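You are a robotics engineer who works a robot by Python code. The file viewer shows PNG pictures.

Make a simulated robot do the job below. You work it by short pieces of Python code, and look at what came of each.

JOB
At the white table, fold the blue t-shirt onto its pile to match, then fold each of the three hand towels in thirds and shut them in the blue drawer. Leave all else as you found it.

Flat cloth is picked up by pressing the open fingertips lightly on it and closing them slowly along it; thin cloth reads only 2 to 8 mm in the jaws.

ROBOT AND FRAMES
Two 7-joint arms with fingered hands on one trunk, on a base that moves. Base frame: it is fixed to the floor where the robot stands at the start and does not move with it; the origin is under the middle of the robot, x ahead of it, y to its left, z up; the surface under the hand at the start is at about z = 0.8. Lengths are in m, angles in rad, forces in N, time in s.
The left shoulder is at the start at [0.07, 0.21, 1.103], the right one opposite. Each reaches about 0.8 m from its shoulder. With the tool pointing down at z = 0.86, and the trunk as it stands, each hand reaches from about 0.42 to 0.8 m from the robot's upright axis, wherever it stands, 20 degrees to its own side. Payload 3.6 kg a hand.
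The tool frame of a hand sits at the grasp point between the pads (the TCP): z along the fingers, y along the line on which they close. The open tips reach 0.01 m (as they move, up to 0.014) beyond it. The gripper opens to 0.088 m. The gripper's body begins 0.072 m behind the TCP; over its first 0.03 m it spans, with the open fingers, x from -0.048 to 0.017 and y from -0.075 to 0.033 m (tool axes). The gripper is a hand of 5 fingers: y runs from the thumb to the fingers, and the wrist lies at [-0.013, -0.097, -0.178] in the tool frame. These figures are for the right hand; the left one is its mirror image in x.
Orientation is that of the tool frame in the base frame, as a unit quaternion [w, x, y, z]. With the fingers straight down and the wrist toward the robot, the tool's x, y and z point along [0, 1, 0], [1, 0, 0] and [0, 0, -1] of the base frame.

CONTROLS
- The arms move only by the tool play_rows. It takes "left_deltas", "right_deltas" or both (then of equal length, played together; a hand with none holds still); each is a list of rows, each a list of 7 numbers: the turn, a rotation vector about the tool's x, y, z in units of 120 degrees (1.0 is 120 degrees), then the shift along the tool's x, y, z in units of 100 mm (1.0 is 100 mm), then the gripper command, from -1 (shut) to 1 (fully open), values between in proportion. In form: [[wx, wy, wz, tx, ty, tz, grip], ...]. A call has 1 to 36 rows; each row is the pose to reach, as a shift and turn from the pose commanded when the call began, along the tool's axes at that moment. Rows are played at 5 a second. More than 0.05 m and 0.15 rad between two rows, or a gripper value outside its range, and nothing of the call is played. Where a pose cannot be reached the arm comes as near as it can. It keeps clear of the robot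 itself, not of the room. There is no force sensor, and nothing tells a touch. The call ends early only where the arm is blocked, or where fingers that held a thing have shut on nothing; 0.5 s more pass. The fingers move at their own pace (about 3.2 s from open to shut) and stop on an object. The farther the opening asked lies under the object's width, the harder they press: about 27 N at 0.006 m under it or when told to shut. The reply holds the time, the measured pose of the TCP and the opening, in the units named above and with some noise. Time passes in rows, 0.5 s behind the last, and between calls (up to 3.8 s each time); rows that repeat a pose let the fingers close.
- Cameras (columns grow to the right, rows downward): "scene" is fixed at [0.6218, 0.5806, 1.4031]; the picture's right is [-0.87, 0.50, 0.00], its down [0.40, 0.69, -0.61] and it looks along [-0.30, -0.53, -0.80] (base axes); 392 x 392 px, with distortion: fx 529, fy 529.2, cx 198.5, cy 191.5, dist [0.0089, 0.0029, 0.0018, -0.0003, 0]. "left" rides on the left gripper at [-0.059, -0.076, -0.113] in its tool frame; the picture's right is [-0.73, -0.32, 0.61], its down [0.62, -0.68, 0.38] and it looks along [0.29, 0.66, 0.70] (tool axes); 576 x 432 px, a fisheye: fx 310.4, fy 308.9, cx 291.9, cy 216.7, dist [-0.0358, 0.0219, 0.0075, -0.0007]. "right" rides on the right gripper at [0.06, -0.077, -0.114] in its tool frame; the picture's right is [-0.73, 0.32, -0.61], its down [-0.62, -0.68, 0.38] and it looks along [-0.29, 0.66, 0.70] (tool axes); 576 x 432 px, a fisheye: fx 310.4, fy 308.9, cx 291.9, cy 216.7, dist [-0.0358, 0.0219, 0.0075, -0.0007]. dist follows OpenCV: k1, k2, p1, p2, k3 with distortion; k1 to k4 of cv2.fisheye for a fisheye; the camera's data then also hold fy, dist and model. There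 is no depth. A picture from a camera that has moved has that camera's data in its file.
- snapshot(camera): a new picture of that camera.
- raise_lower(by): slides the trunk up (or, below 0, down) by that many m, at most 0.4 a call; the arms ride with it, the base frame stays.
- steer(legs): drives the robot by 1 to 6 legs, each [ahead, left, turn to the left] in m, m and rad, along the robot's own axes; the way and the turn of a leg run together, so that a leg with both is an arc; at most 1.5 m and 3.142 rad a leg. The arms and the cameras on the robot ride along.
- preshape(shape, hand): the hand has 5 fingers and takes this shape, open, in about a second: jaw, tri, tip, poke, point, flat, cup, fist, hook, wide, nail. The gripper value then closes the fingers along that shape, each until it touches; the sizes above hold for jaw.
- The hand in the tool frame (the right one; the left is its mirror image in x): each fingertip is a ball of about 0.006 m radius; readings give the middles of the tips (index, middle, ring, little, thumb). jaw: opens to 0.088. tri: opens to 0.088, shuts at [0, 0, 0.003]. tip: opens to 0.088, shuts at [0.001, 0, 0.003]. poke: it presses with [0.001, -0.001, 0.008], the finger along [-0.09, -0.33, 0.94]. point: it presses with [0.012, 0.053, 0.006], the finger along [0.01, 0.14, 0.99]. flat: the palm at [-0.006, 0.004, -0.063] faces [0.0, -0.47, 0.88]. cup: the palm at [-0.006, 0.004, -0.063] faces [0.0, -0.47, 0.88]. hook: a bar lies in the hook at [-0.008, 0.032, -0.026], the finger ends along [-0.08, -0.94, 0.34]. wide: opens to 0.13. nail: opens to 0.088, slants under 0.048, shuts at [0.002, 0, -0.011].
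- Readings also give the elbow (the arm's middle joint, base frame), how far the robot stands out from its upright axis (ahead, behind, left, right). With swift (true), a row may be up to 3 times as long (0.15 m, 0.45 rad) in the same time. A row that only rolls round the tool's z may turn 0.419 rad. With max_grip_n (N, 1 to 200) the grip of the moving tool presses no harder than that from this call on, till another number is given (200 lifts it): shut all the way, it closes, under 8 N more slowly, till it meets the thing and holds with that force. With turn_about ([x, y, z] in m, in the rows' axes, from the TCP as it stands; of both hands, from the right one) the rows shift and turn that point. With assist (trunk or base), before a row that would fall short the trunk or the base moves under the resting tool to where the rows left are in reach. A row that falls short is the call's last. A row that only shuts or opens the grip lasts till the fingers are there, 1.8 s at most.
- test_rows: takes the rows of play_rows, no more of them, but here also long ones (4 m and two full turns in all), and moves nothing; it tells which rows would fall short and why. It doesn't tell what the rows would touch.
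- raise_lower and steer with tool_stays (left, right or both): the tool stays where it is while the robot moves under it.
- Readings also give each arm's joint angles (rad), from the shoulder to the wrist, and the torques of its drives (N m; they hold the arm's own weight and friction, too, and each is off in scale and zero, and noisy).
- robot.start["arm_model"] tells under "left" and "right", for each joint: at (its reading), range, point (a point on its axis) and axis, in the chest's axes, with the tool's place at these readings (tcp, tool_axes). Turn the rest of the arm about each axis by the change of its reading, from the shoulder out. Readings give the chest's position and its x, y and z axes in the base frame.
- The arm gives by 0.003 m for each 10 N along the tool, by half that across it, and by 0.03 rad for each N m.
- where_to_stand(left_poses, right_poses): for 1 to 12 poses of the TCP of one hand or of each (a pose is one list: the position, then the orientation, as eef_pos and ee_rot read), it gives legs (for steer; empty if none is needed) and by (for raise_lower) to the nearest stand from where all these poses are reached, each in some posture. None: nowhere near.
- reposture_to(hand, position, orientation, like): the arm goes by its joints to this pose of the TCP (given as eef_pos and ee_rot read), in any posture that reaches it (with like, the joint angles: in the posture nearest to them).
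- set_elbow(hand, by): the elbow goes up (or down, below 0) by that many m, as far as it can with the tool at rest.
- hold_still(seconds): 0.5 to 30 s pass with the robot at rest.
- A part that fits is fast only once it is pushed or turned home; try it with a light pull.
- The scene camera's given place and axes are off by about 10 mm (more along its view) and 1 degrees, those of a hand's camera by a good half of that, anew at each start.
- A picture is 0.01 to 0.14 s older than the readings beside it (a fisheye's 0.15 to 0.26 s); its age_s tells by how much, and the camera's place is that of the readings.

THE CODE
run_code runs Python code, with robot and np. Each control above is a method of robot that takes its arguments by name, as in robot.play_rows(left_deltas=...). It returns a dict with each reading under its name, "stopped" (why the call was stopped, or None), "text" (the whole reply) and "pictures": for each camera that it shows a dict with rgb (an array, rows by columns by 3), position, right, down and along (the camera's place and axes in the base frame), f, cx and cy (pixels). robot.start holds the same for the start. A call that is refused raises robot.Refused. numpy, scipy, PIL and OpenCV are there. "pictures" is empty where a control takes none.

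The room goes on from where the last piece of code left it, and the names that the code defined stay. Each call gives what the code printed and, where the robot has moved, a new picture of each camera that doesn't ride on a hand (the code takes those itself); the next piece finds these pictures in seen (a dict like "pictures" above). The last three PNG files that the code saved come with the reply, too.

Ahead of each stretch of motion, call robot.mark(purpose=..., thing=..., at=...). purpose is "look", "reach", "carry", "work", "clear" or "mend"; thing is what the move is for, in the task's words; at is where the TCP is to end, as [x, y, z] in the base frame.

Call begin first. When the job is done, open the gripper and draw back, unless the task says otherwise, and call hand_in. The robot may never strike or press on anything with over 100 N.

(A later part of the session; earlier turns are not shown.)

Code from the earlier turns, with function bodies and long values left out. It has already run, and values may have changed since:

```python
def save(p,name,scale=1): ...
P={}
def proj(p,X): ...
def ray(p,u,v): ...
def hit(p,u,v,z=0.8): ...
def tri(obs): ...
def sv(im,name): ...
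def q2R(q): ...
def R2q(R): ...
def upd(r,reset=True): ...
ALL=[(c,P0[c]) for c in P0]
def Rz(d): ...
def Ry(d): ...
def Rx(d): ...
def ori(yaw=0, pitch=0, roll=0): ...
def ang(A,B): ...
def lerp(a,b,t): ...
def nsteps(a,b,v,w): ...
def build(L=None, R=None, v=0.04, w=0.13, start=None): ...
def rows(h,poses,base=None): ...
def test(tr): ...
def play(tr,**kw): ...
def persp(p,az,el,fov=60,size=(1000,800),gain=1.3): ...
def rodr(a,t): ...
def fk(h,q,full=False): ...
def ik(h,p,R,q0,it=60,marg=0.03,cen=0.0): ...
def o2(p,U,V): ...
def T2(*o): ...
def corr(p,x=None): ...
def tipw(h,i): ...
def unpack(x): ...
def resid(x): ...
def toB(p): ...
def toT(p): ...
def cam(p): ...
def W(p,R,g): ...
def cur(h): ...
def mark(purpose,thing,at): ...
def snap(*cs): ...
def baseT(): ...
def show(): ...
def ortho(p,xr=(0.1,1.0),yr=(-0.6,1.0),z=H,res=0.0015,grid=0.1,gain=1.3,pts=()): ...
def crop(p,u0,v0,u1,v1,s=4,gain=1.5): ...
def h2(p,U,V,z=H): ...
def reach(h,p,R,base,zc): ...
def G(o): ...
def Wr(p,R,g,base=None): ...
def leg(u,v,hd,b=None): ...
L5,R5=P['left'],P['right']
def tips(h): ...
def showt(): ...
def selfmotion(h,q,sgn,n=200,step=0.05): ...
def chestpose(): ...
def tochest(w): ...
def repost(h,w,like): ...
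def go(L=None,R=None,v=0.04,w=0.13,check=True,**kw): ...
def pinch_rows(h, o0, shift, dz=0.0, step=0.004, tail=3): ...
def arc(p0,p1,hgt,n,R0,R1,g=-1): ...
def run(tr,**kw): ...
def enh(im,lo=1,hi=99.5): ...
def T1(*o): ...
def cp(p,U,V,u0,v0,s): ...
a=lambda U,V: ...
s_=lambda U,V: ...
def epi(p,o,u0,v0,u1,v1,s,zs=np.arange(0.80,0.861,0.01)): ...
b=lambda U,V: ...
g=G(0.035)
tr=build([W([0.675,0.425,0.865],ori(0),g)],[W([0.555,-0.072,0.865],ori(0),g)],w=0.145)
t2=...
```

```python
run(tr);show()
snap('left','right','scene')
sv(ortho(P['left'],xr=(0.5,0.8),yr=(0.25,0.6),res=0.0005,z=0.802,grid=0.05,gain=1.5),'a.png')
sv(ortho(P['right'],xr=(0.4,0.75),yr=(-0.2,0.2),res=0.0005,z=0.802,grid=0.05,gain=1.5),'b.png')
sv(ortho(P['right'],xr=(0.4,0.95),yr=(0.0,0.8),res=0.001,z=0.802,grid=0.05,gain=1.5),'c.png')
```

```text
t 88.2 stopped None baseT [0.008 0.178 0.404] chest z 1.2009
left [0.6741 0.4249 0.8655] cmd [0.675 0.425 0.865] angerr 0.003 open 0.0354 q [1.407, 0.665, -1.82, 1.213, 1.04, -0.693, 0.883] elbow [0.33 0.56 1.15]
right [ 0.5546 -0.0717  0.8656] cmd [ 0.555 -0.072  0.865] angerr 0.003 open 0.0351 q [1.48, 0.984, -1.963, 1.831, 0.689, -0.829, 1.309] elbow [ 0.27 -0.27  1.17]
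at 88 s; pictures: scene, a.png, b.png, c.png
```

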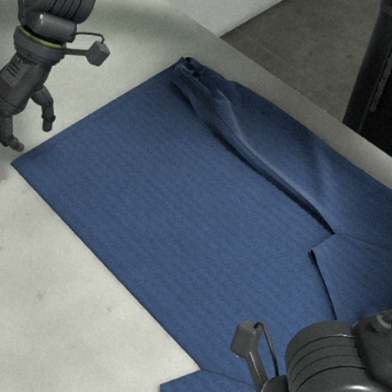

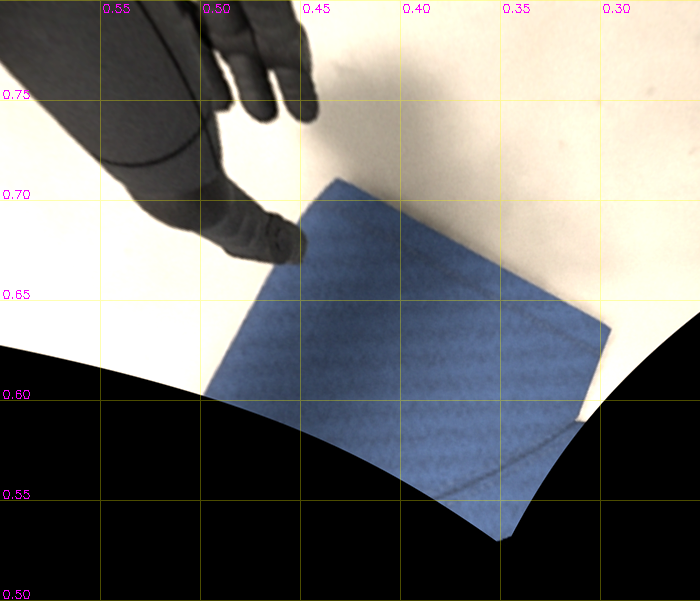

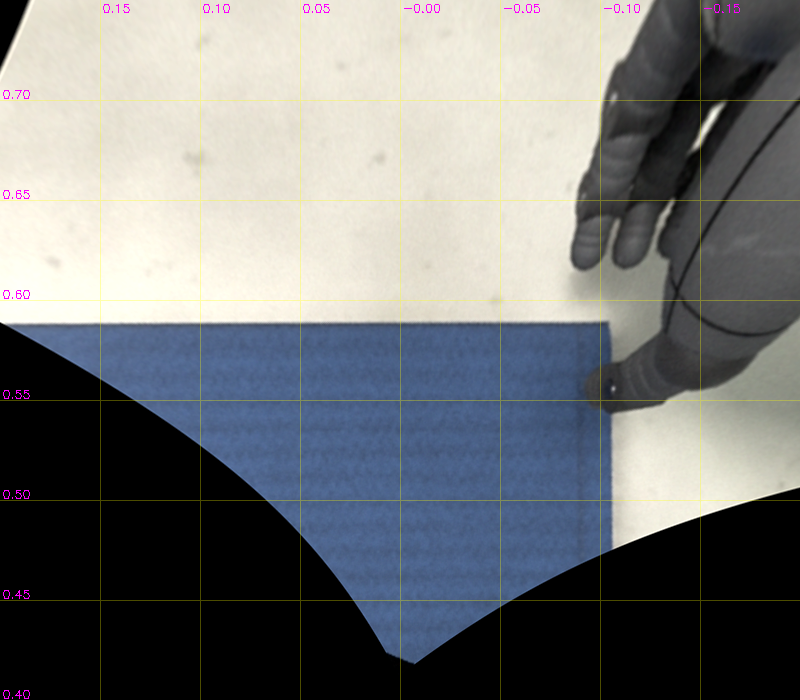

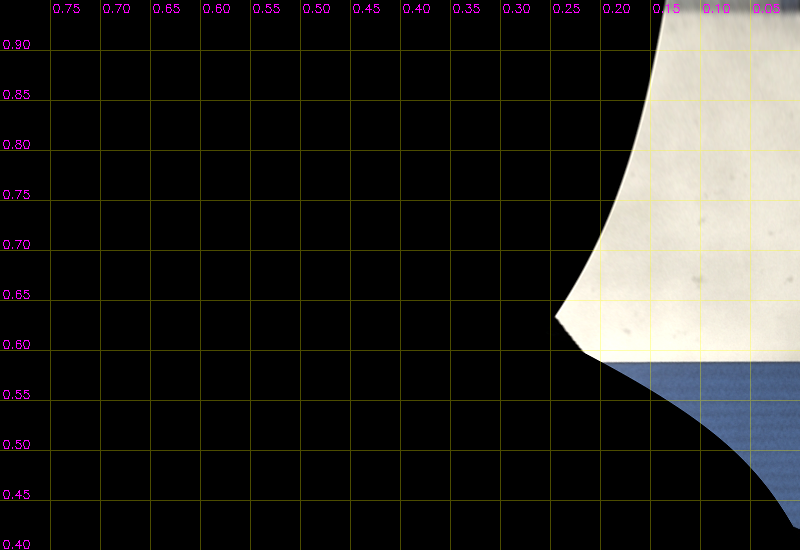

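```python
mark('reach','the blue t-shirt: far sleeve and far hem corner',[0.5585,-0.085,0.808])
tr=build([W([0.6745,0.427,0.82],ori(0),g),W([0.6745,0.427,0.8078],ori(0),g)],[W([0.559,-0.085,0.82],ori(0),g),W([0.559,-0.085,0.8078],ori(0),g)],v=[0.025,0.006])
run(tr);show();showt()
mark('work','pinch the blue t-shirt',[0.543,-0.085,0.808])
play({'left':pinch_rows('left',0.035,-1,0,0.004,4),'right':pinch_rows('right',0.035,-1,0,0.004,4)},max_grip_n=15)
show();showt()
snap('left','right','scene')
sv(np.hstack([enh(crop(P['left'],200,160,440,400,3,1)),enh(crop(P['right'],160,160,400,400,3,1))]),'a.png')
```

```text
t 89.7 stopped None baseT [0.008 0.178 0.519] chest z 1.2035
left [0.6738 0.4268 0.8113] cmd [0.6745 0.427  0.8078] angerr 0.006 open 0.0351 q [1.297, 0.592, -1.838, 1.061, 1.011, -0.576, 0.888] elbow [0.33 0.54 1.12]
right [ 0.5576 -0.0842  0.8108] cmd [ 0.559  -0.085   0.8078] angerr 0.003 open 0.0351 q [1.337, 0.935, -1.955, 1.684, 0.578, -0.714, 1.358] elbow [ 0.28 -0.26  1.15]
left tips z [0.8082 0.8078 0.8116 0.8218 0.8098] local z [0.0032, 0.0036, -0.0002, -0.0104, 0.0014] tq [11.87, -0.51, 3.91, 0.36, 0.18, 0.18, -0.04]
right tips z [0.8083 0.8079 0.8102 0.8213 0.8092] local z [0.0025, 0.0029, 0.0006, -0.0105, 0.0016] tq [9.26, 0.68, 4.1, 0.14, 0.05, 0.18, -0.05]
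t 92.1 stopped None baseT [0.008 0.178 0.404] chest z 1.2028
left [0.6589 0.4264 0.8108] cmd [0.659  0.427  0.8078] angerr 0.007 open 0.0072 q [1.295, 0.644, -1.833, 1.166, 0.923, -0.602, 0.974] elbow [0.32 0.55 1.12]
right [ 0.5427 -0.0846  0.8099] cmd [ 0.5435 -0.085   0.8078] angerr 0.005 open 0.0107 q [1.349, 0.967, -1.984, 1.749, 0.527, -0.731, 1.412] elbow [ 0.27 -0.27  1.15]
left tips z [0.8079 0.8092 0.8107 0.8213 0.811 ] local z [0.003, 0.0017, 0.0001, -0.0104, -0.0002] tq [11.51, 0.99, 3.27, 0.4, 0.18, -0.22, -0.09]
right tips z [0.8059 0.8085 0.8095 0.8198 0.8111] local z [0.004, 0.0014, 0.0004, -0.01, -0.0012] tq [8.88, 1.86, 3.86, 0.6, 0.07, -0.07, -0.07]
at 92 s; pictures: scene, a.png
```

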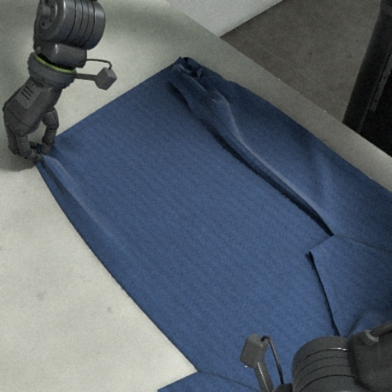

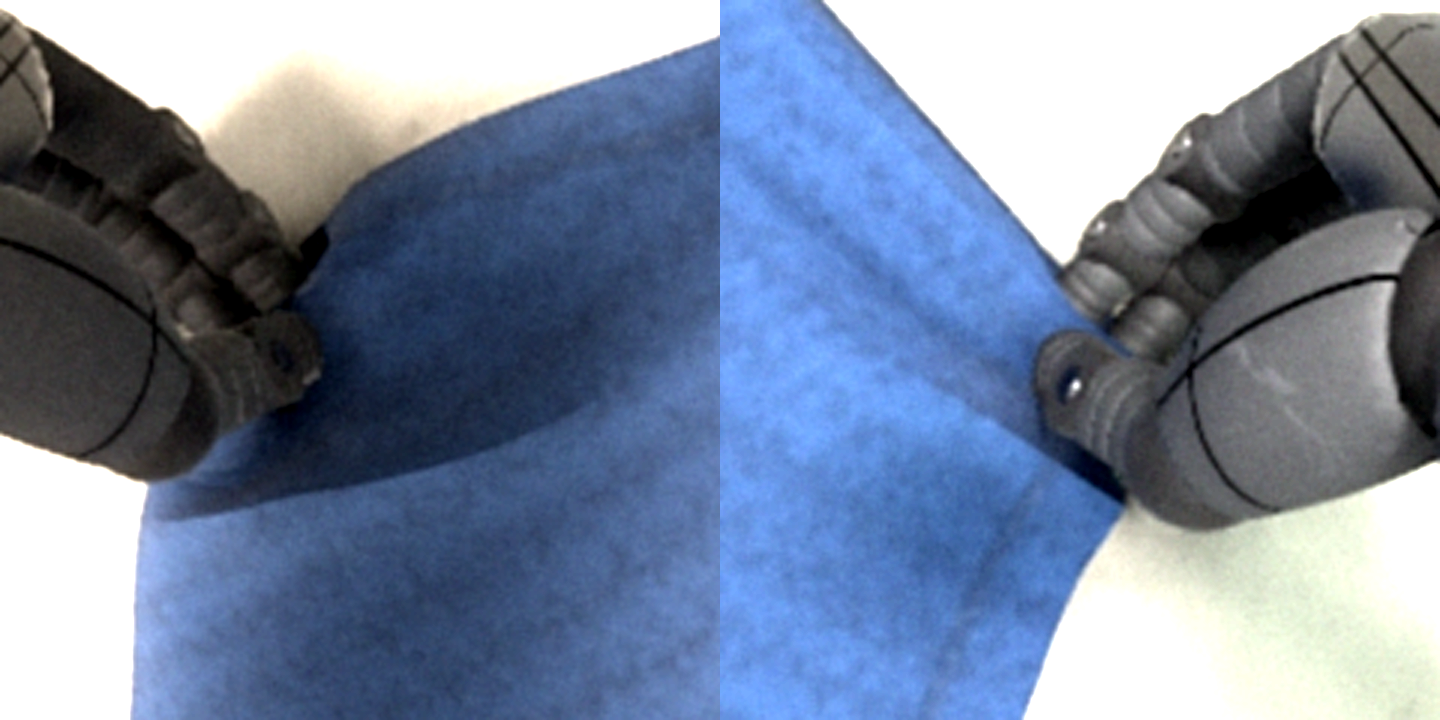

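```python
aL=arc([0.655,0.427,0.825],[0.335,0.414,0.824],0.125,20,ori(0),ori(0,0))
aR=arc([0.541,-0.085,0.818],[0.438,-0.083,0.82],0.036,20,ori(0),ori(0,0))
tr={'left':[W([0.657,0.427,0.82],ori(0),-1)]+aL,'right':[W([0.542,-0.085,0.816],ori(0),-1)]+aR}
mark('work','the blue t-shirt: fold the far side in',[0.335,0.414,0.824])
run(tr);show()
snap('left','right','scene')
save(P['left'],'left.png',2);save(P['right'],'right.png',2)
sv(ortho(P['scene'],xr=(0.1,0.8),yr=(-0.2,0.5),res=0.0007,z=0.805,grid=0.05,gain=1.5),'a.png')
```

```text
left hand would fall short: row 17, 18, 19 (row 17: joint 4 at its end (1 is at the shoulder); short by 0.023 m and 0.0 rad; another posture of the arm reaches the last pose; with assist the robot looks for a place from which the rows are in reach)
left fingertips at the last pose, as now bent (base frame): [[0.252, 0.471, 0.821], [0.247, 0.484, 0.822], [0.241, 0.497, 0.824], [0.241, 0.51, 0.834], [0.239, 0.472, 0.824]]
right fingertips at the last pose, as now bent (base frame): [[0.455, 0.014, 0.818], [0.456, 0.002, 0.819], [0.455, -0.013, 0.821], [0.46, -0.025, 0.831], [0.442, 0.01, 0.822]]
Traceback (most recent call last):
  File "code45", line 6, in <module>
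    run(tr);show()
    ~~~^^^^
  File "code28", line 17, in run
    print(r['text']); raise RuntimeError('not reachable, nothing moved')
                      ^^^^^^^^^^^^^^^^^^^^^^^^^^^^^^^^^^^^^^^^^^^^^^^^^^
RuntimeError: not reachable, nothing moved
at 92 s; pictures: scene
```

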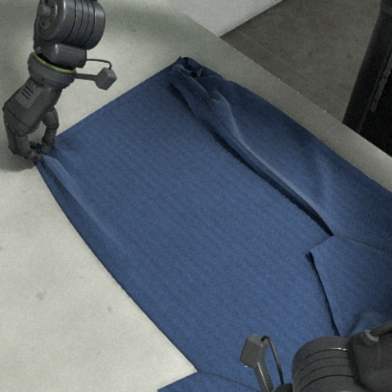

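```python
aL=arc([0.655,0.427,0.825],[0.335,0.414,0.824],0.122,20,ori(0),ori(-15,-12))
tr={'left':[W([0.657,0.427,0.82],ori(0),-1)]+aL,'right':[W([0.542,-0.085,0.816],ori(0),-1)]+aR}
run(tr);show()
snap('left','right','scene')
save(P['left'],'left.png',2);save(P['right'],'right.png',2)
sv(ortho(P['scene'],xr=(0.1,0.8),yr=(-0.2,0.5),res=0.0007,z=0.805,grid=0.05,gain=1.5),'a.png')
```

```text
t 96.9 stopped None baseT [0.008 0.178 0.404] chest z 1.2023
left [0.3335 0.4144 0.8247] cmd [0.335 0.414 0.824] angerr 0.003 open 0.0038 q [1.314, 1.29, -2.091, 2.37, 0.463, -0.923, 1.23] elbow [0.18 0.68 1.16]
right [ 0.4368 -0.0826  0.8207] cmd [ 0.438 -0.083  0.82 ] angerr 0.004 open 0.0107 q [1.302, 1.194, -2.026, 2.149, 0.288, -0.904, 1.56] elbow [ 0.21 -0.31  1.15]
at 97 s; pictures: scene, left.png, right.png, a.png
```

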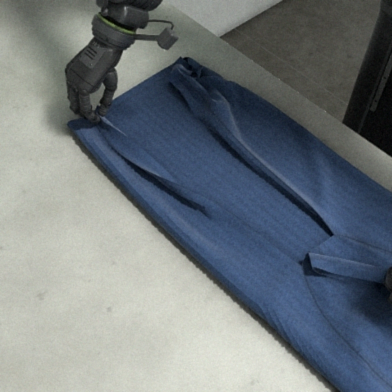

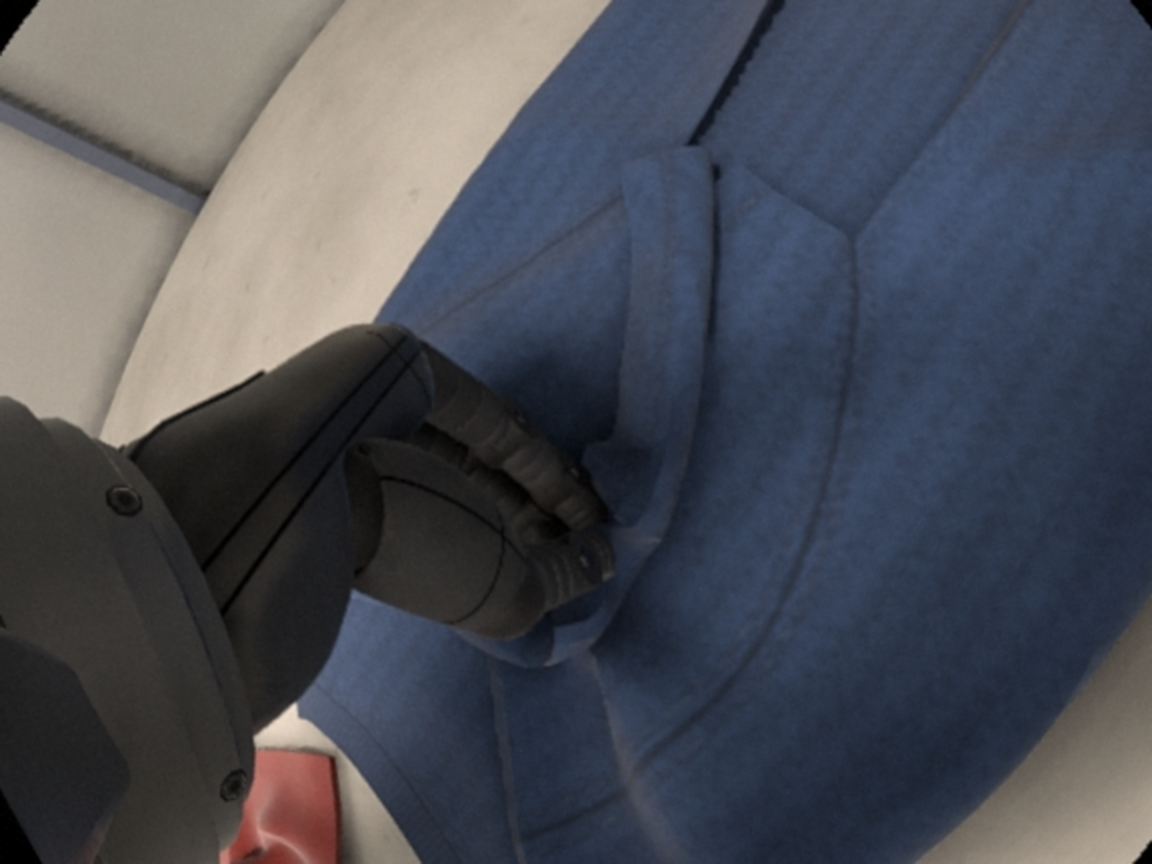

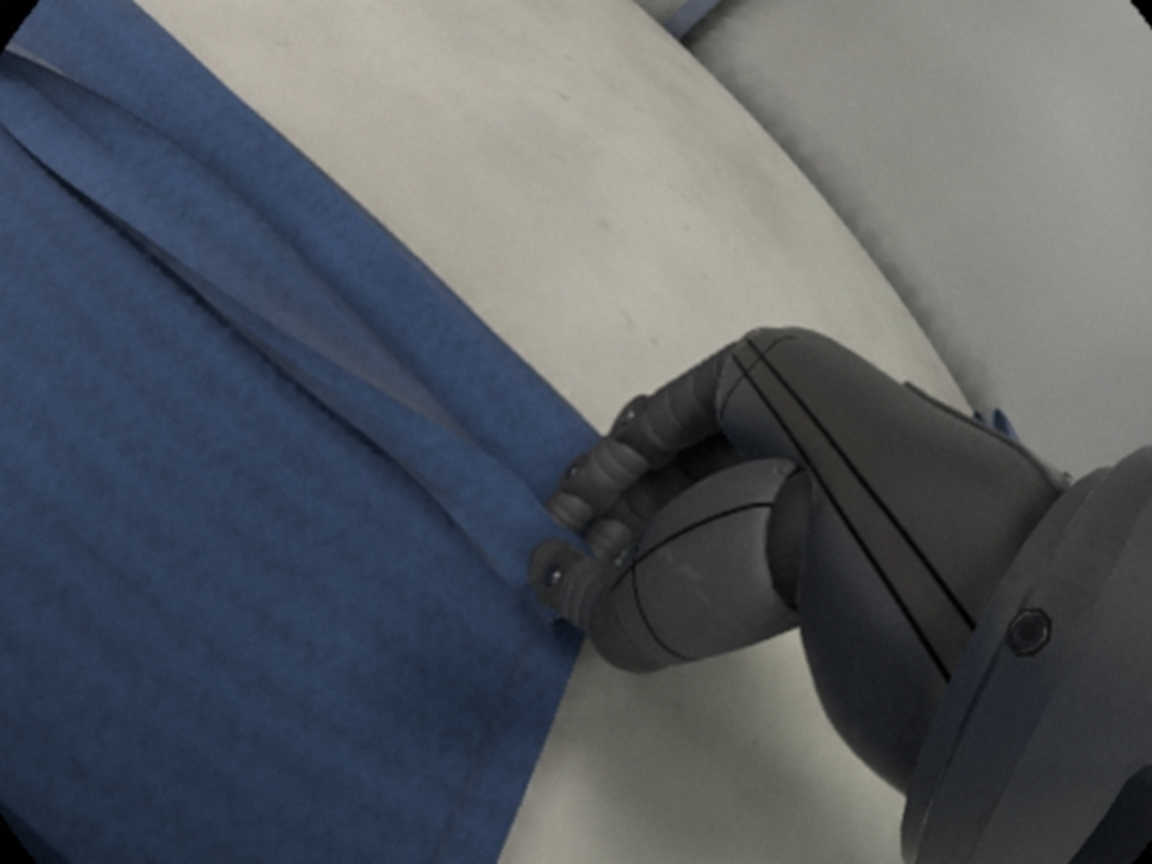

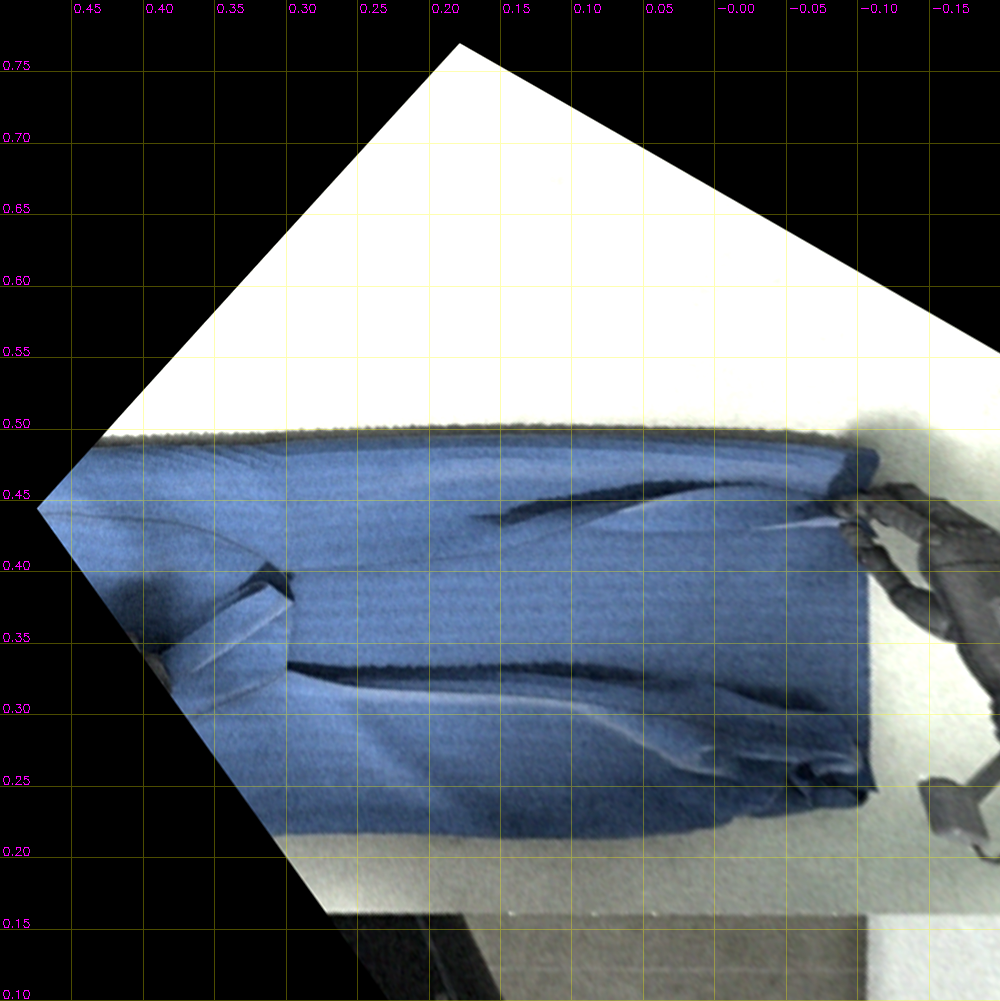

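```python
mark('work','the blue t-shirt: let go and brush the far side flat',[0.37,-0.083,0.817])
g=G(0.035)
go([W([0.322,0.414,0.823],ori(-17,-12),-1),W([0.308,0.418,0.823],ori(-19,-12),g),W([0.25,0.418,0.824],ori(-25,-18),g),W([0.25,0.43,0.90],ori(-45,-18),g)],
   [W([0.428,-0.083,0.818],ori(0,-4),-1),W([0.415,-0.083,0.8175],ori(0,-8),g),W([0.362,-0.083,0.8175],ori(0,-10),g),W([0.38,-0.083,0.90],ori(10,-10),g)],v=[0.007,0.003,0.012,0.03])
show()
snap('left','right','scene')
save(P['left'],'left.png',2);save(P['right'],'right.png',2)
sv(ortho(P['scene'],xr=(0.1,0.6),yr=(-0.2,0.5),res=0.0007,z=0.802,grid=0.05,gain=1.5),'a.png')
```

```text
left hand would fall short: row 12, 13, 14, 15 (row 12: joint 4 at its end (1 is at the shoulder); short by 0.007 m and 0.017 rad; the last pose is in reach with the trunk moved by 0.1 m; with assist the robot looks for a place from which the rows are in reach)
left fingertips at the last pose, as now bent (base frame): [[0.16, 0.465, 0.894], [0.163, 0.478, 0.897], [0.169, 0.491, 0.899], [0.18, 0.499, 0.909], [0.153, 0.473, 0.901]]
right fingertips at the last pose, as now bent (base frame): [[0.396, 0.005, 0.896], [0.399, -0.009, 0.897], [0.402, -0.023, 0.9], [0.41, -0.033, 0.909], [0.386, -0.002, 0.902]]
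Traceback (most recent call last):
  File "code47", line 4, in <module>
    go([W([0.322,0.414,0.823],ori(-17,-12),-1),W([0.308,0.418,0.823],ori(-19,-12),g),W([0.25,0.418,0.824],ori(-25,-18),g),W([0.25,0.43,0.90],ori(-45,-18),g)],
    ~~^^^^^^^^^^^^^^^^^^^^^^^^^^^^^^^^^^^^^^^^^^^^^^^^^^^^^^^^^^^^^^^^^^^^^^^^^^^^^^^^^^^^^^^^^^^^^^^^^^^^^^^^^^^^^^^^^^^^^^^^^^^^^^^^^^^^^^^^^^^^^^^^^^^^^^^^
  File "code25", line 12, in go
    print(r['text']); raise RuntimeError('not reachable, nothing moved')
                      ^^^^^^^^^^^^^^^^^^^^^^^^^^^^^^^^^^^^^^^^^^^^^^^^^^
RuntimeError: not reachable, nothing moved
at 97 s; pictures: scene
```

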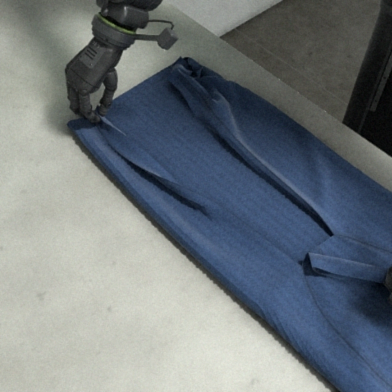

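```python
go([W([0.322,0.414,0.823],ori(-17,-12),-1),W([0.308,0.418,0.823],ori(-19,-12),g),W([0.25,0.418,0.824],ori(-25,-18),g),W([0.26,0.45,0.86],ori(-45,-22),g),W([0.28,0.53,0.93],ori(-70,-10),g)],
   [W([0.428,-0.083,0.818],ori(0,-4),-1),W([0.415,-0.083,0.8175],ori(0,-8),g),W([0.362,-0.083,0.8175],ori(0,-10),g),W([0.37,-0.07,0.86],ori(10,-10),g),W([0.42,0.03,0.95],ori(40,0),g)],v=[0.007,0.003,0.012,0.025,0.04])
show()
snap('left','right','scene')
save(P['left'],'left.png',2);save(P['right'],'right.png',2)
sv(ortho(P['scene'],xr=(0.1,0.6),yr=(-0.2,0.5),res=0.0007,z=0.802,grid=0.05,gain=1.5),'a.png')
```

```text
left hand would fall short: row 12, 13 (row 12: joint 4 at its end (1 is at the shoulder); short by 0.007 m and 0.017 rad; another posture of the arm reaches the last pose; with assist the robot looks for a place from which the rows are in reach)
left fingertips at the last pose, as now bent (base frame): [[0.165, 0.567, 0.926], [0.174, 0.578, 0.927], [0.184, 0.587, 0.929], [0.198, 0.591, 0.939], [0.162, 0.578, 0.931]]
right fingertips at the last pose, as now bent (base frame): [[0.407, 0.127, 0.948], [0.416, 0.117, 0.949], [0.426, 0.106, 0.951], [0.437, 0.099, 0.961], [0.402, 0.116, 0.952]]
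Traceback (most recent call last):
  File "code48", line 2, in <module>
    go([W([0.322,0.414,0.823],ori(-17,-12),-1),W([0.308,0.418,0.823],ori(-19,-12),g),W([0.25,0.418,0.824],ori(-25,-18),g),W([0.26,0.45,0.86],ori(-45,-22),g),W([0.28,0.53,0.93],ori(-70,-10),g)],
    ~~^^^^^^^^^^^^^^^^^^^^^^^^^^^^^^^^^^^^^^^^^^^^^^^^^^^^^^^^^^^^^^^^^^^^^^^^^^^^^^^^^^^^^^^^^^^^^^^^^^^^^^^^^^^^^^^^^^^^^^^^^^^^^^^^^^^^^^^^^^^^^^^^^^^^^^^^^^^^^^^^^^^^^^^^^^^^^^^^^^^^^^^^^^^
  File "code25", line 12, in go
    print(r['text']); raise RuntimeError('not reachable, nothing moved')
                      ^^^^^^^^^^^^^^^^^^^^^^^^^^^^^^^^^^^^^^^^^^^^^^^^^^
RuntimeError: not reachable, nothing moved
at 97 s; pictures: scene
```

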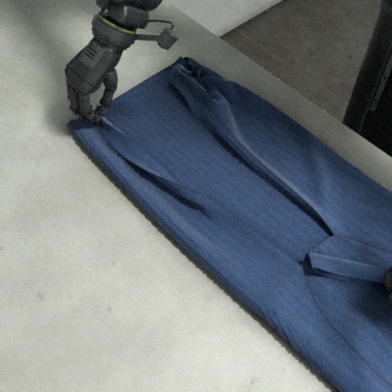

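```python
def ok(tr,verbose=True):
    kw2={}
    for h in tr:
        ps=tr[h]
        if len(ps)>36: ps=[ps[i] for i in np.unique(np.linspace(0,len(ps)-1,36).round().astype(int))]
        kw2[h+'_deltas']=rows(h,ps)
    r=robot.test_rows(**kw2); o='every row is in reach' in r['text']
    if not o and verbose: print('\n'.join(l for l in r['text'].split('\n') if 'fingertips' not in l))
    return o
for ub,pit,ul in((0.255,-22,0.275),(0.262,-24,0.29),(0.27,-25,0.30)):
    tr=build([W([0.322,0.414,0.823],ori(-17,-12),-1),W([0.308,0.418,0.823],ori(-19,-14),g),W([ub,0.418,0.824],ori(-25,pit),g),W([ul,0.45,0.86],ori(-40,pit),g),W([0.30,0.53,0.93],ori(-70,-10),g)],
   [W([0.428,-0.083,0.818],ori(0,-4),-1),W([0.415,-0.083,0.8175],ori(0,-8),g),W([0.362,-0.083,0.8175],ori(0,-10),g),W([0.37,-0.07,0.86],ori(10,-10),g),W([0.42,0.03,0.95],ori(40,0),g)],v=[0.007,0.003,0.012,0.025,0.04])
    if ok(tr):
        print('play',ub);play(tr);break
show()
snap('left','right','scene')
save(P['left'],'left.png',2);save(P['right'],'right.png',2)
sv(ortho(P['scene'],xr=(0.1,0.6),yr=(-0.2,0.5),res=0.0007,z=0.802,grid=0.05,gain=1.5),'a.png')
```

```text
play 0.255
t 101.5 stopped None baseT [0.008 0.178 0.404] chest z 1.2036
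left [0.2994 0.5309 0.93  ] cmd [0.3  0.53 0.93] angerr 0.003 open 0.0351 q [1.552, 1.834, -1.857, 2.262, 1.758, -1.016, -0.927] elbow [0.02 0.69 1.2 ]
right [0.4189 0.0309 0.9509] cmd [0.42 0.03 0.95] angerr 0.003 open 0.0351 q [1.639, 1.136, -1.941, 2.354, 0.923, -0.813, 0.766] elbow [ 0.23 -0.3   1.2 ]
at 102 s; pictures: scene, left.png, right.png, a.png
```

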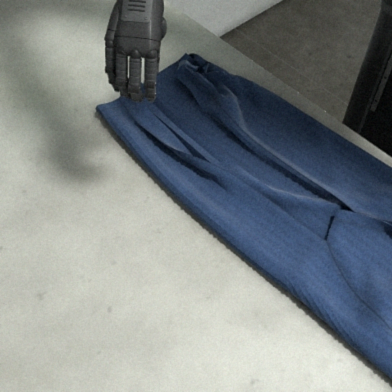

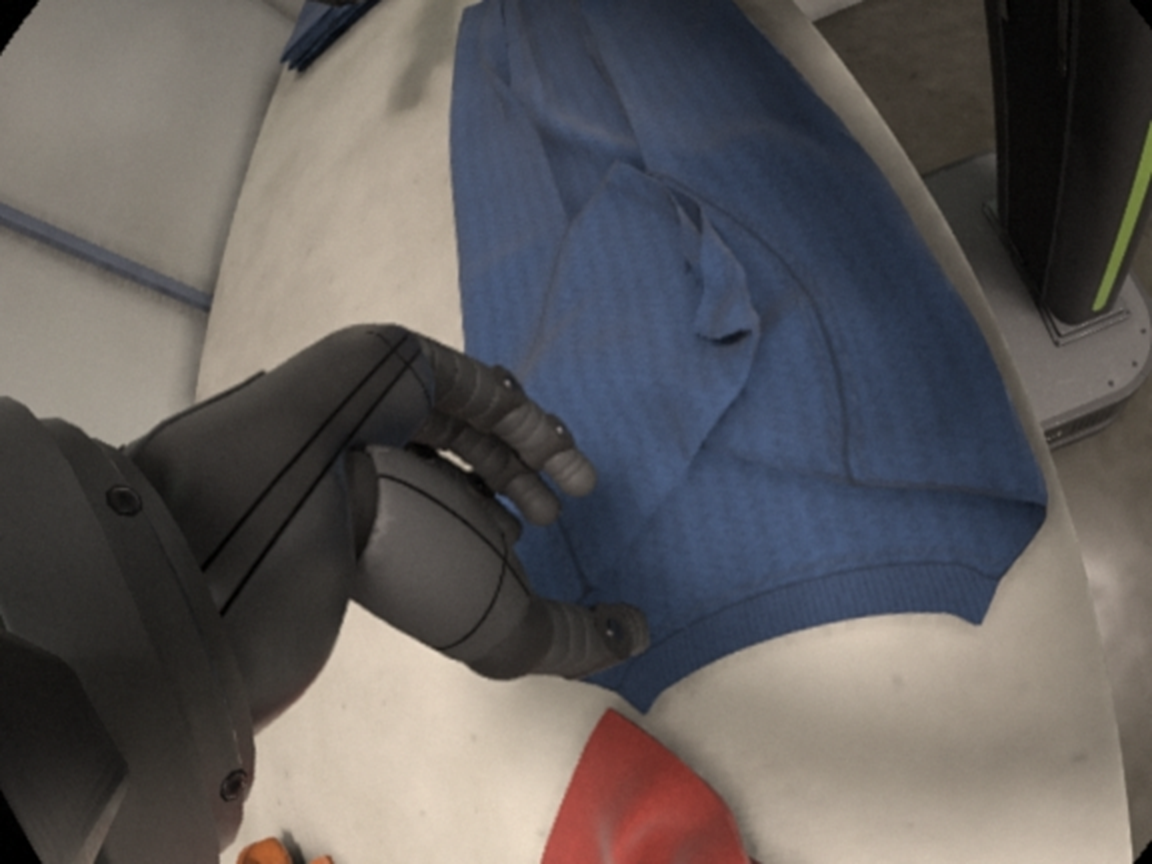

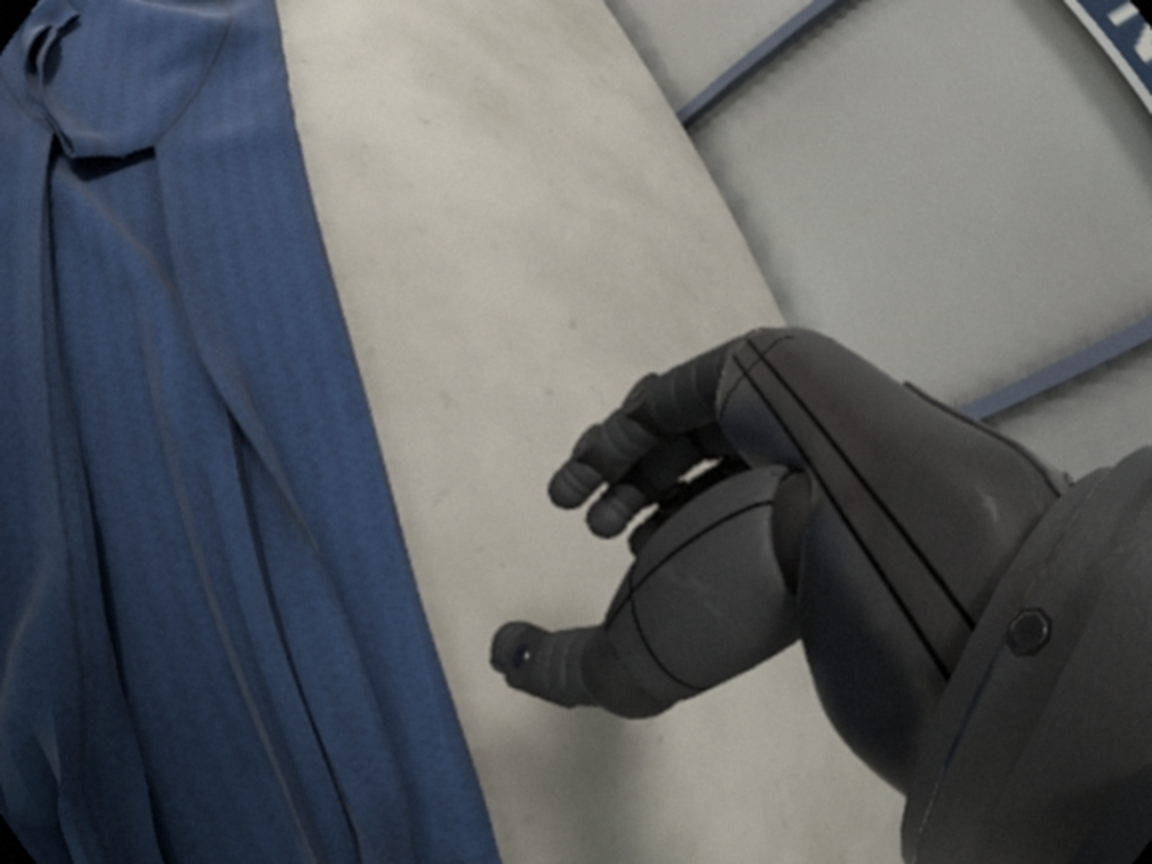

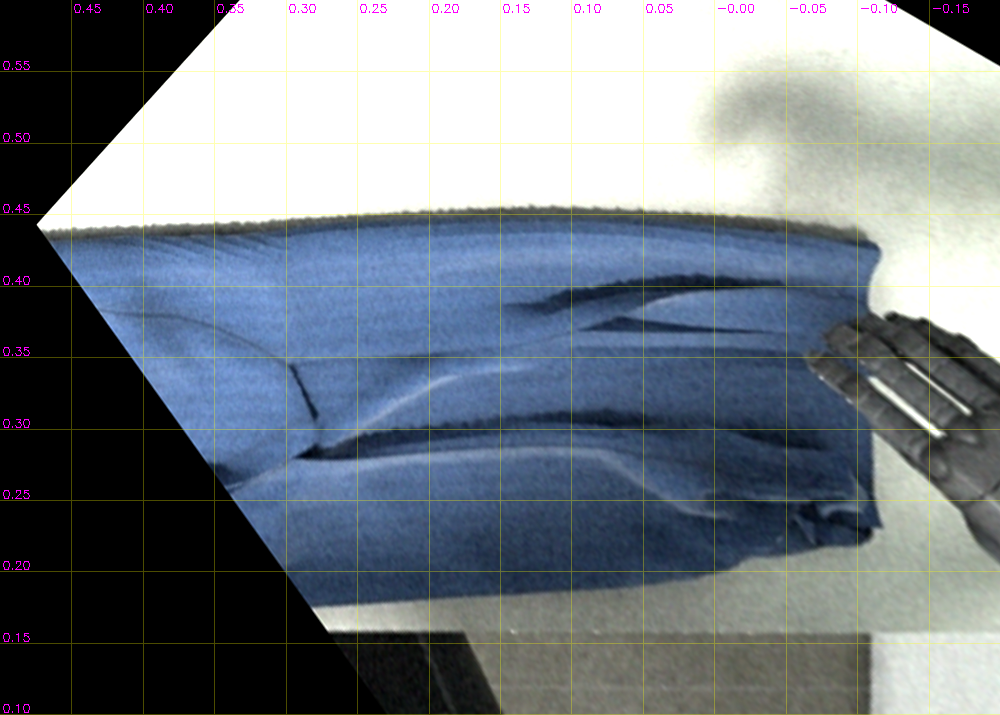

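```python
L7,R7,S7=P['left'],P['right'],P['scene']
sv(enh(ortho(L7,xr=(0.08,0.55),yr=(-0.15,0.72),res=0.0007,z=0.804,grid=0,gain=1)),'a.png')
sv(ortho(L7,xr=(0.08,0.55),yr=(-0.15,0.72),res=0.0007,z=0.804,grid=0.05,gain=1.5),'b.png')
sv(ortho(R7,xr=(0.08,0.55),yr=(-0.15,0.72),res=0.0007,z=0.806,grid=0.05,gain=1.8),'c.png')
```

```text
at 102 s; pictures: a.png, b.png, c.png
```

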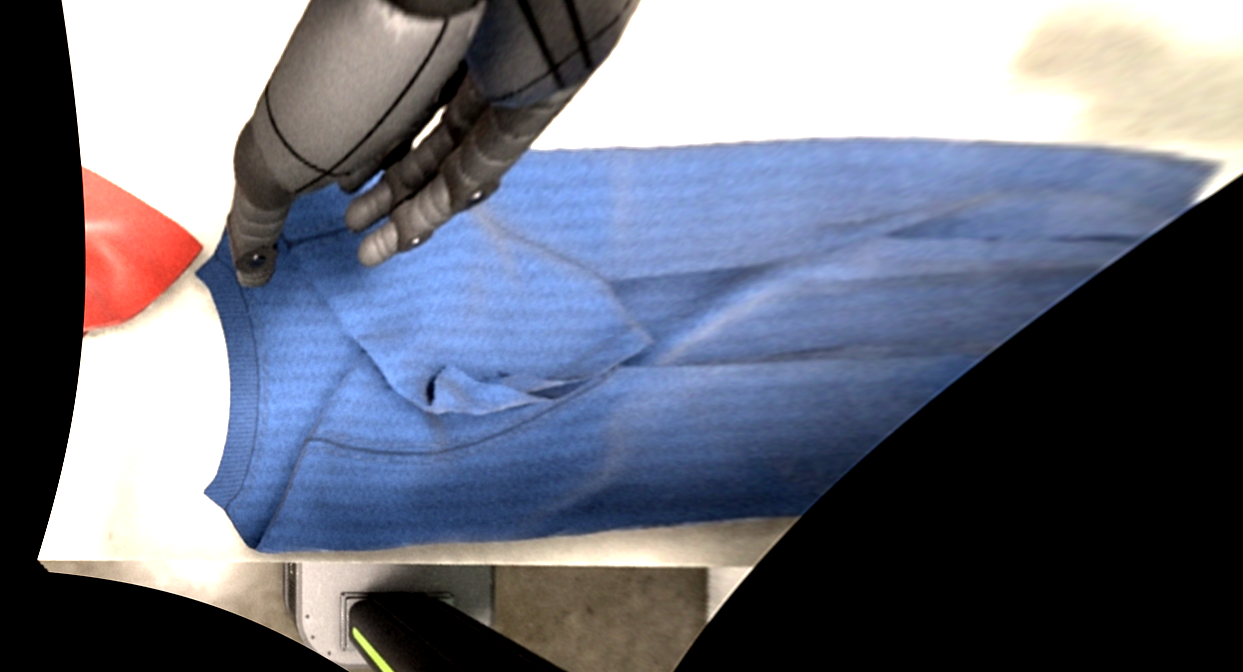

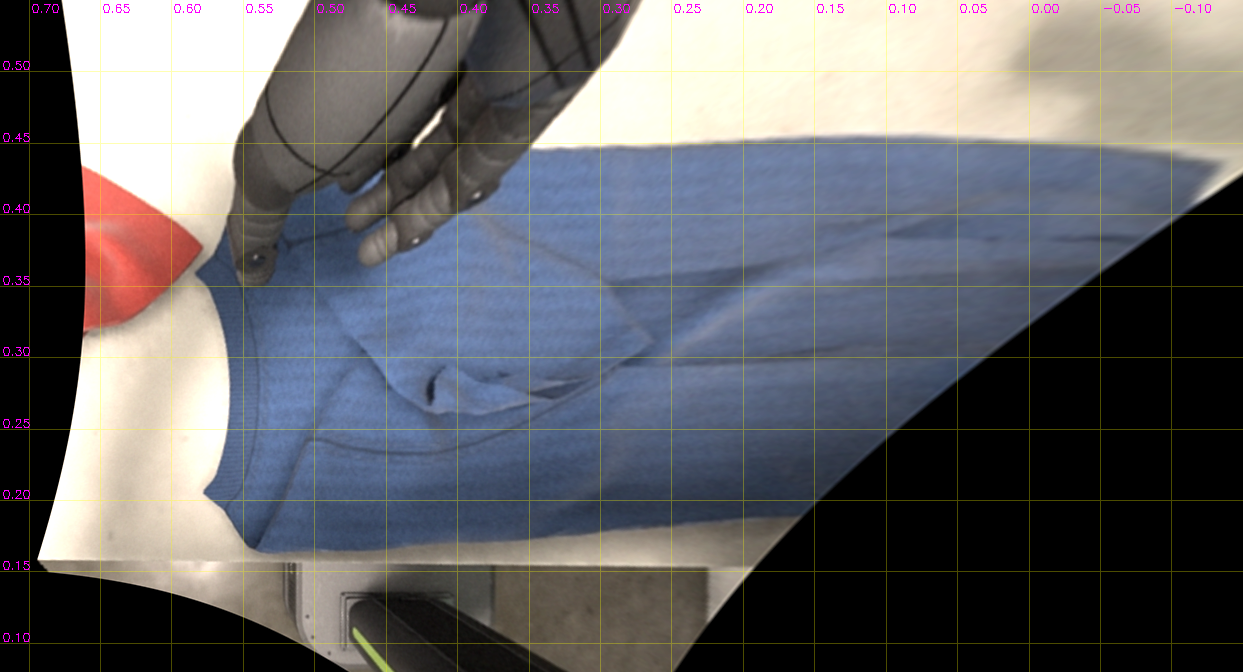

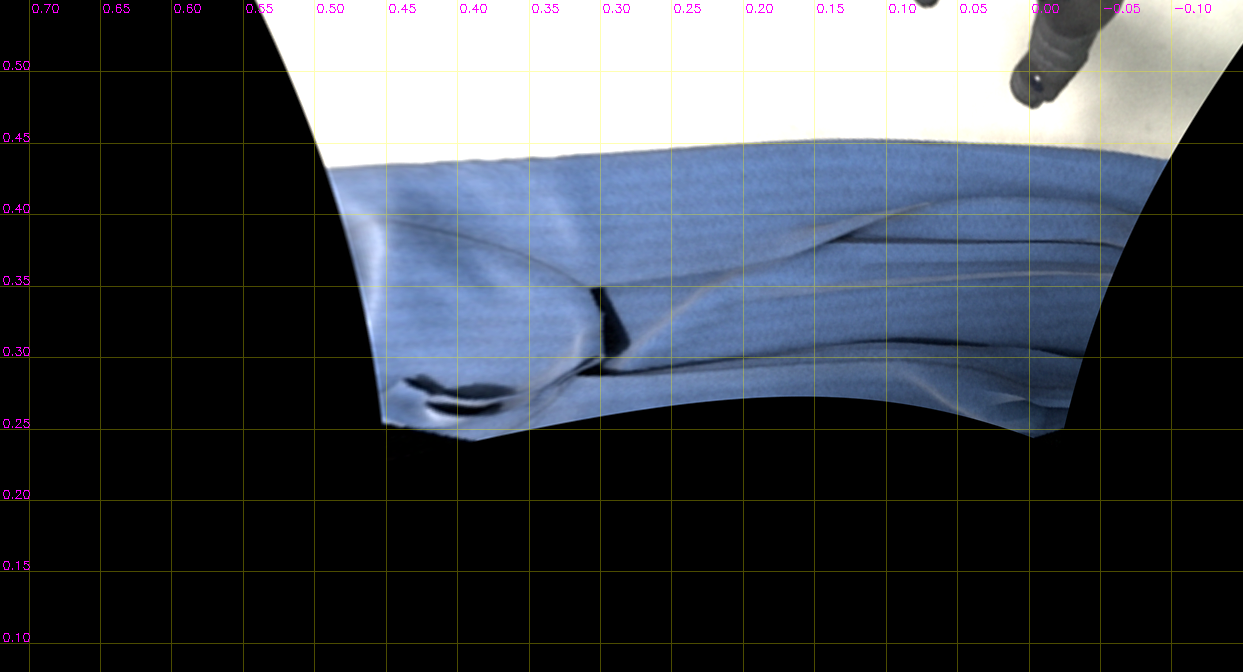

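```python
print([(i,c,toT(p['position']).round(2)) for i,(c,p) in enumerate(ALL)][10:])
Ldrag=cam([p for c,p in ALL if c=='left'][7])
print(Ldrag['position'])
print('wall foot',h2(L5,650,245,0).round(3),h2(L5,940,8,0).round(3),h2(Ldrag,580,283,0).round(3),h2(Ldrag,808,88,0).round(3),'leg foot',h2(Ldrag,592,320,0).round(3),h2(L5,660,285,0).round(3))
# column and base outline
print('base',[h2(Ldrag,U,V,0.2).round(2) for U,V in((757,420),(880,610),(1135,420))])
save(L7,'a.png',2)
for zc in(1.1,1.2,1.3):
  for b in((0.02,-0.25,-10),(0.02,-0.30,-10),(0.02,-0.33,-10),(0.02,-0.33,-5)):
    s=''
    for h,v in(('left',-0.465),('right',-0.675)):
        best=0
        for pit,yaw in((50,-20),(60,-25),(65,-10)):
          for u in np.arange(0.74,0.9,0.01):
            if reach(h,[u,v,1.18],ori(yaw,pit),b,zc) is None: break
            best=max(best,u)
        s+=' %s %.2f'%(h,best)
    print(zc,b,s)
```

```text
[(10, 'left', array([0.13, 0.5 , 1.03])), (11, 'right', array([ 0.24, -0.15,  1.03])), (12, 'scene', array([0.73, 0.44, 1.4 ])), (13, 'left', array([0.14, 0.49, 0.92])), (14, 'right', array([ 0.25, -0.11,  0.92])), (15, 'scene', array([0.73, 0.44, 1.4 ])), (16, 'left', array([-0.06,  0.49,  0.95])), (17, 'right', array([ 0.05, -0.1 ,  0.95])), (18, 'scene', array([0.73, 0.44, 1.4 ])), (19, 'left', array([0.34, 0.49, 0.94])), (20, 'right', array([ 0.28, -0.11,  0.95])), (21, 'scene', array([0.73, 0.44, 1.4 ])), (22, 'left', array([0.32, 0.49, 0.95])), (23, 'right', array([ 0.26, -0.12,  0.96])), (24, 'scene', array([0.73, 0.44, 1.4 ])), (25, 'left', array([0.33, 0.48, 1.04])), (26, 'right', array([ 0.24, -0.13,  1.04])), (27, 'scene', array([0.73, 0.44, 1.4 ])), (28, 'left', array([0.33, 0.48, 0.95])), (29, 'right', array([ 0.19, -0.13,  0.95])), (30, 'scene', array([0.73,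 0.44, 1.4 ])), (31, 'left', array([0.14, 0.51, 1.1 ])), (32, 'right', array([ 0.13, -0.15,  1.  ])), (33, 'scene', array([0.73, 0.44, 1.4 ])), (34, 'left', array([0.35, 0.5 , 0.92])), (35, 'right', array([ 0.26, -0.15,  0.95])), (36, 'scene', array([0.73, 0.44, 1.4 ])), (37, 'left', array([0.13, 0.49, 1.11])), (38, 'right', array([ 0.12, -0.12,  0.99])), (39, 'scene', array([0.73, 0.44, 1.4 ])), (40, 'left', array([0.35, 0.48, 0.92])), (41, 'right', array([ 0.26, -0.12,  0.95])), (42, 'scene', array([0.73, 0.44, 1.4 ])), (43, 'left', array([0.35, 0.5 , 1.04])), (44, 'right', array([ 0.3 , -0.16,  1.05])), (45, 'scene', array([0.73, 0.44, 1.4 ])), (46, 'left', array([0.6 , 0.37, 0.98])), (47, 'right', array([ 0.48, -0.01,  0.98])), (48, 'scene', array([0.73, 0.44, 1.4 ])), (49, 'left', array([0.58, 0.37, 0.92])), (50, 'right', array([ 0.47, -0.02,  0.92])), (51, 'scene', array([0.73, 0.44, 1.4 ])), (52, 'left', array([0.27, 0.37, 0.95])), (53, 'right', array([ 0.36, -0.02,  0.93])), (54, 'scene', array([0.73, 0.44, 1.4 ])), (55, 'left', array([0.22, 0.56, 1.05])), (56, 'right', array([0.32, 0.03, 1.06])), (57, 'scene', array([0.73, 0.44, 1.4 ]))]
[-0.06258696  0.49845491  0.96073697]
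wall foot [ 0.163 -0.829  0.   ] [-0.993 -0.82   0.   ] [ 0.185 -0.835  0.   ] [-0.642 -0.836  0.   ] leg foot [ 0.208 -0.683  0.   ] [ 0.211 -0.678  0.   ]
base [array([ 0.01, -0.01,  0.2 ]), array([0.01, 0.32, 0.2 ]), array([-0.39,  0.35,  0.2 ])]
1.1 (0.02, -0.25, -10)  left 0.80 right 0.82
1.1 (0.02, -0.3, -10)  left 0.83 right 0.83
1.1 (0.02, -0.33, -10)  left 0.85 right 0.84
1.1 (0.02, -0.33, -5)  left 0.82 right 0.85
1.2 (0.02, -0.25, -10)  left 0.81 right 0.82
1.2 (0.02, -0.3, -10)  left 0.84 right 0.83
1.2 (0.02, -0.33, -10)  left 0.85 right 0.84
1.2 (0.02, -0.33, -5)  left 0.83 right 0.86
1.3 (0.02, -0.25, -10)  left 0.80 right 0.81
1.3 (0.02, -0.3, -10)  left 0.83 right 0.82
1.3 (0.02, -0.33, -10)  left 0.84 right 0.83
1.3 (0.02, -0.33, -5)  left 0.82 right 0.85
at 102 s; pictures: a.png
```

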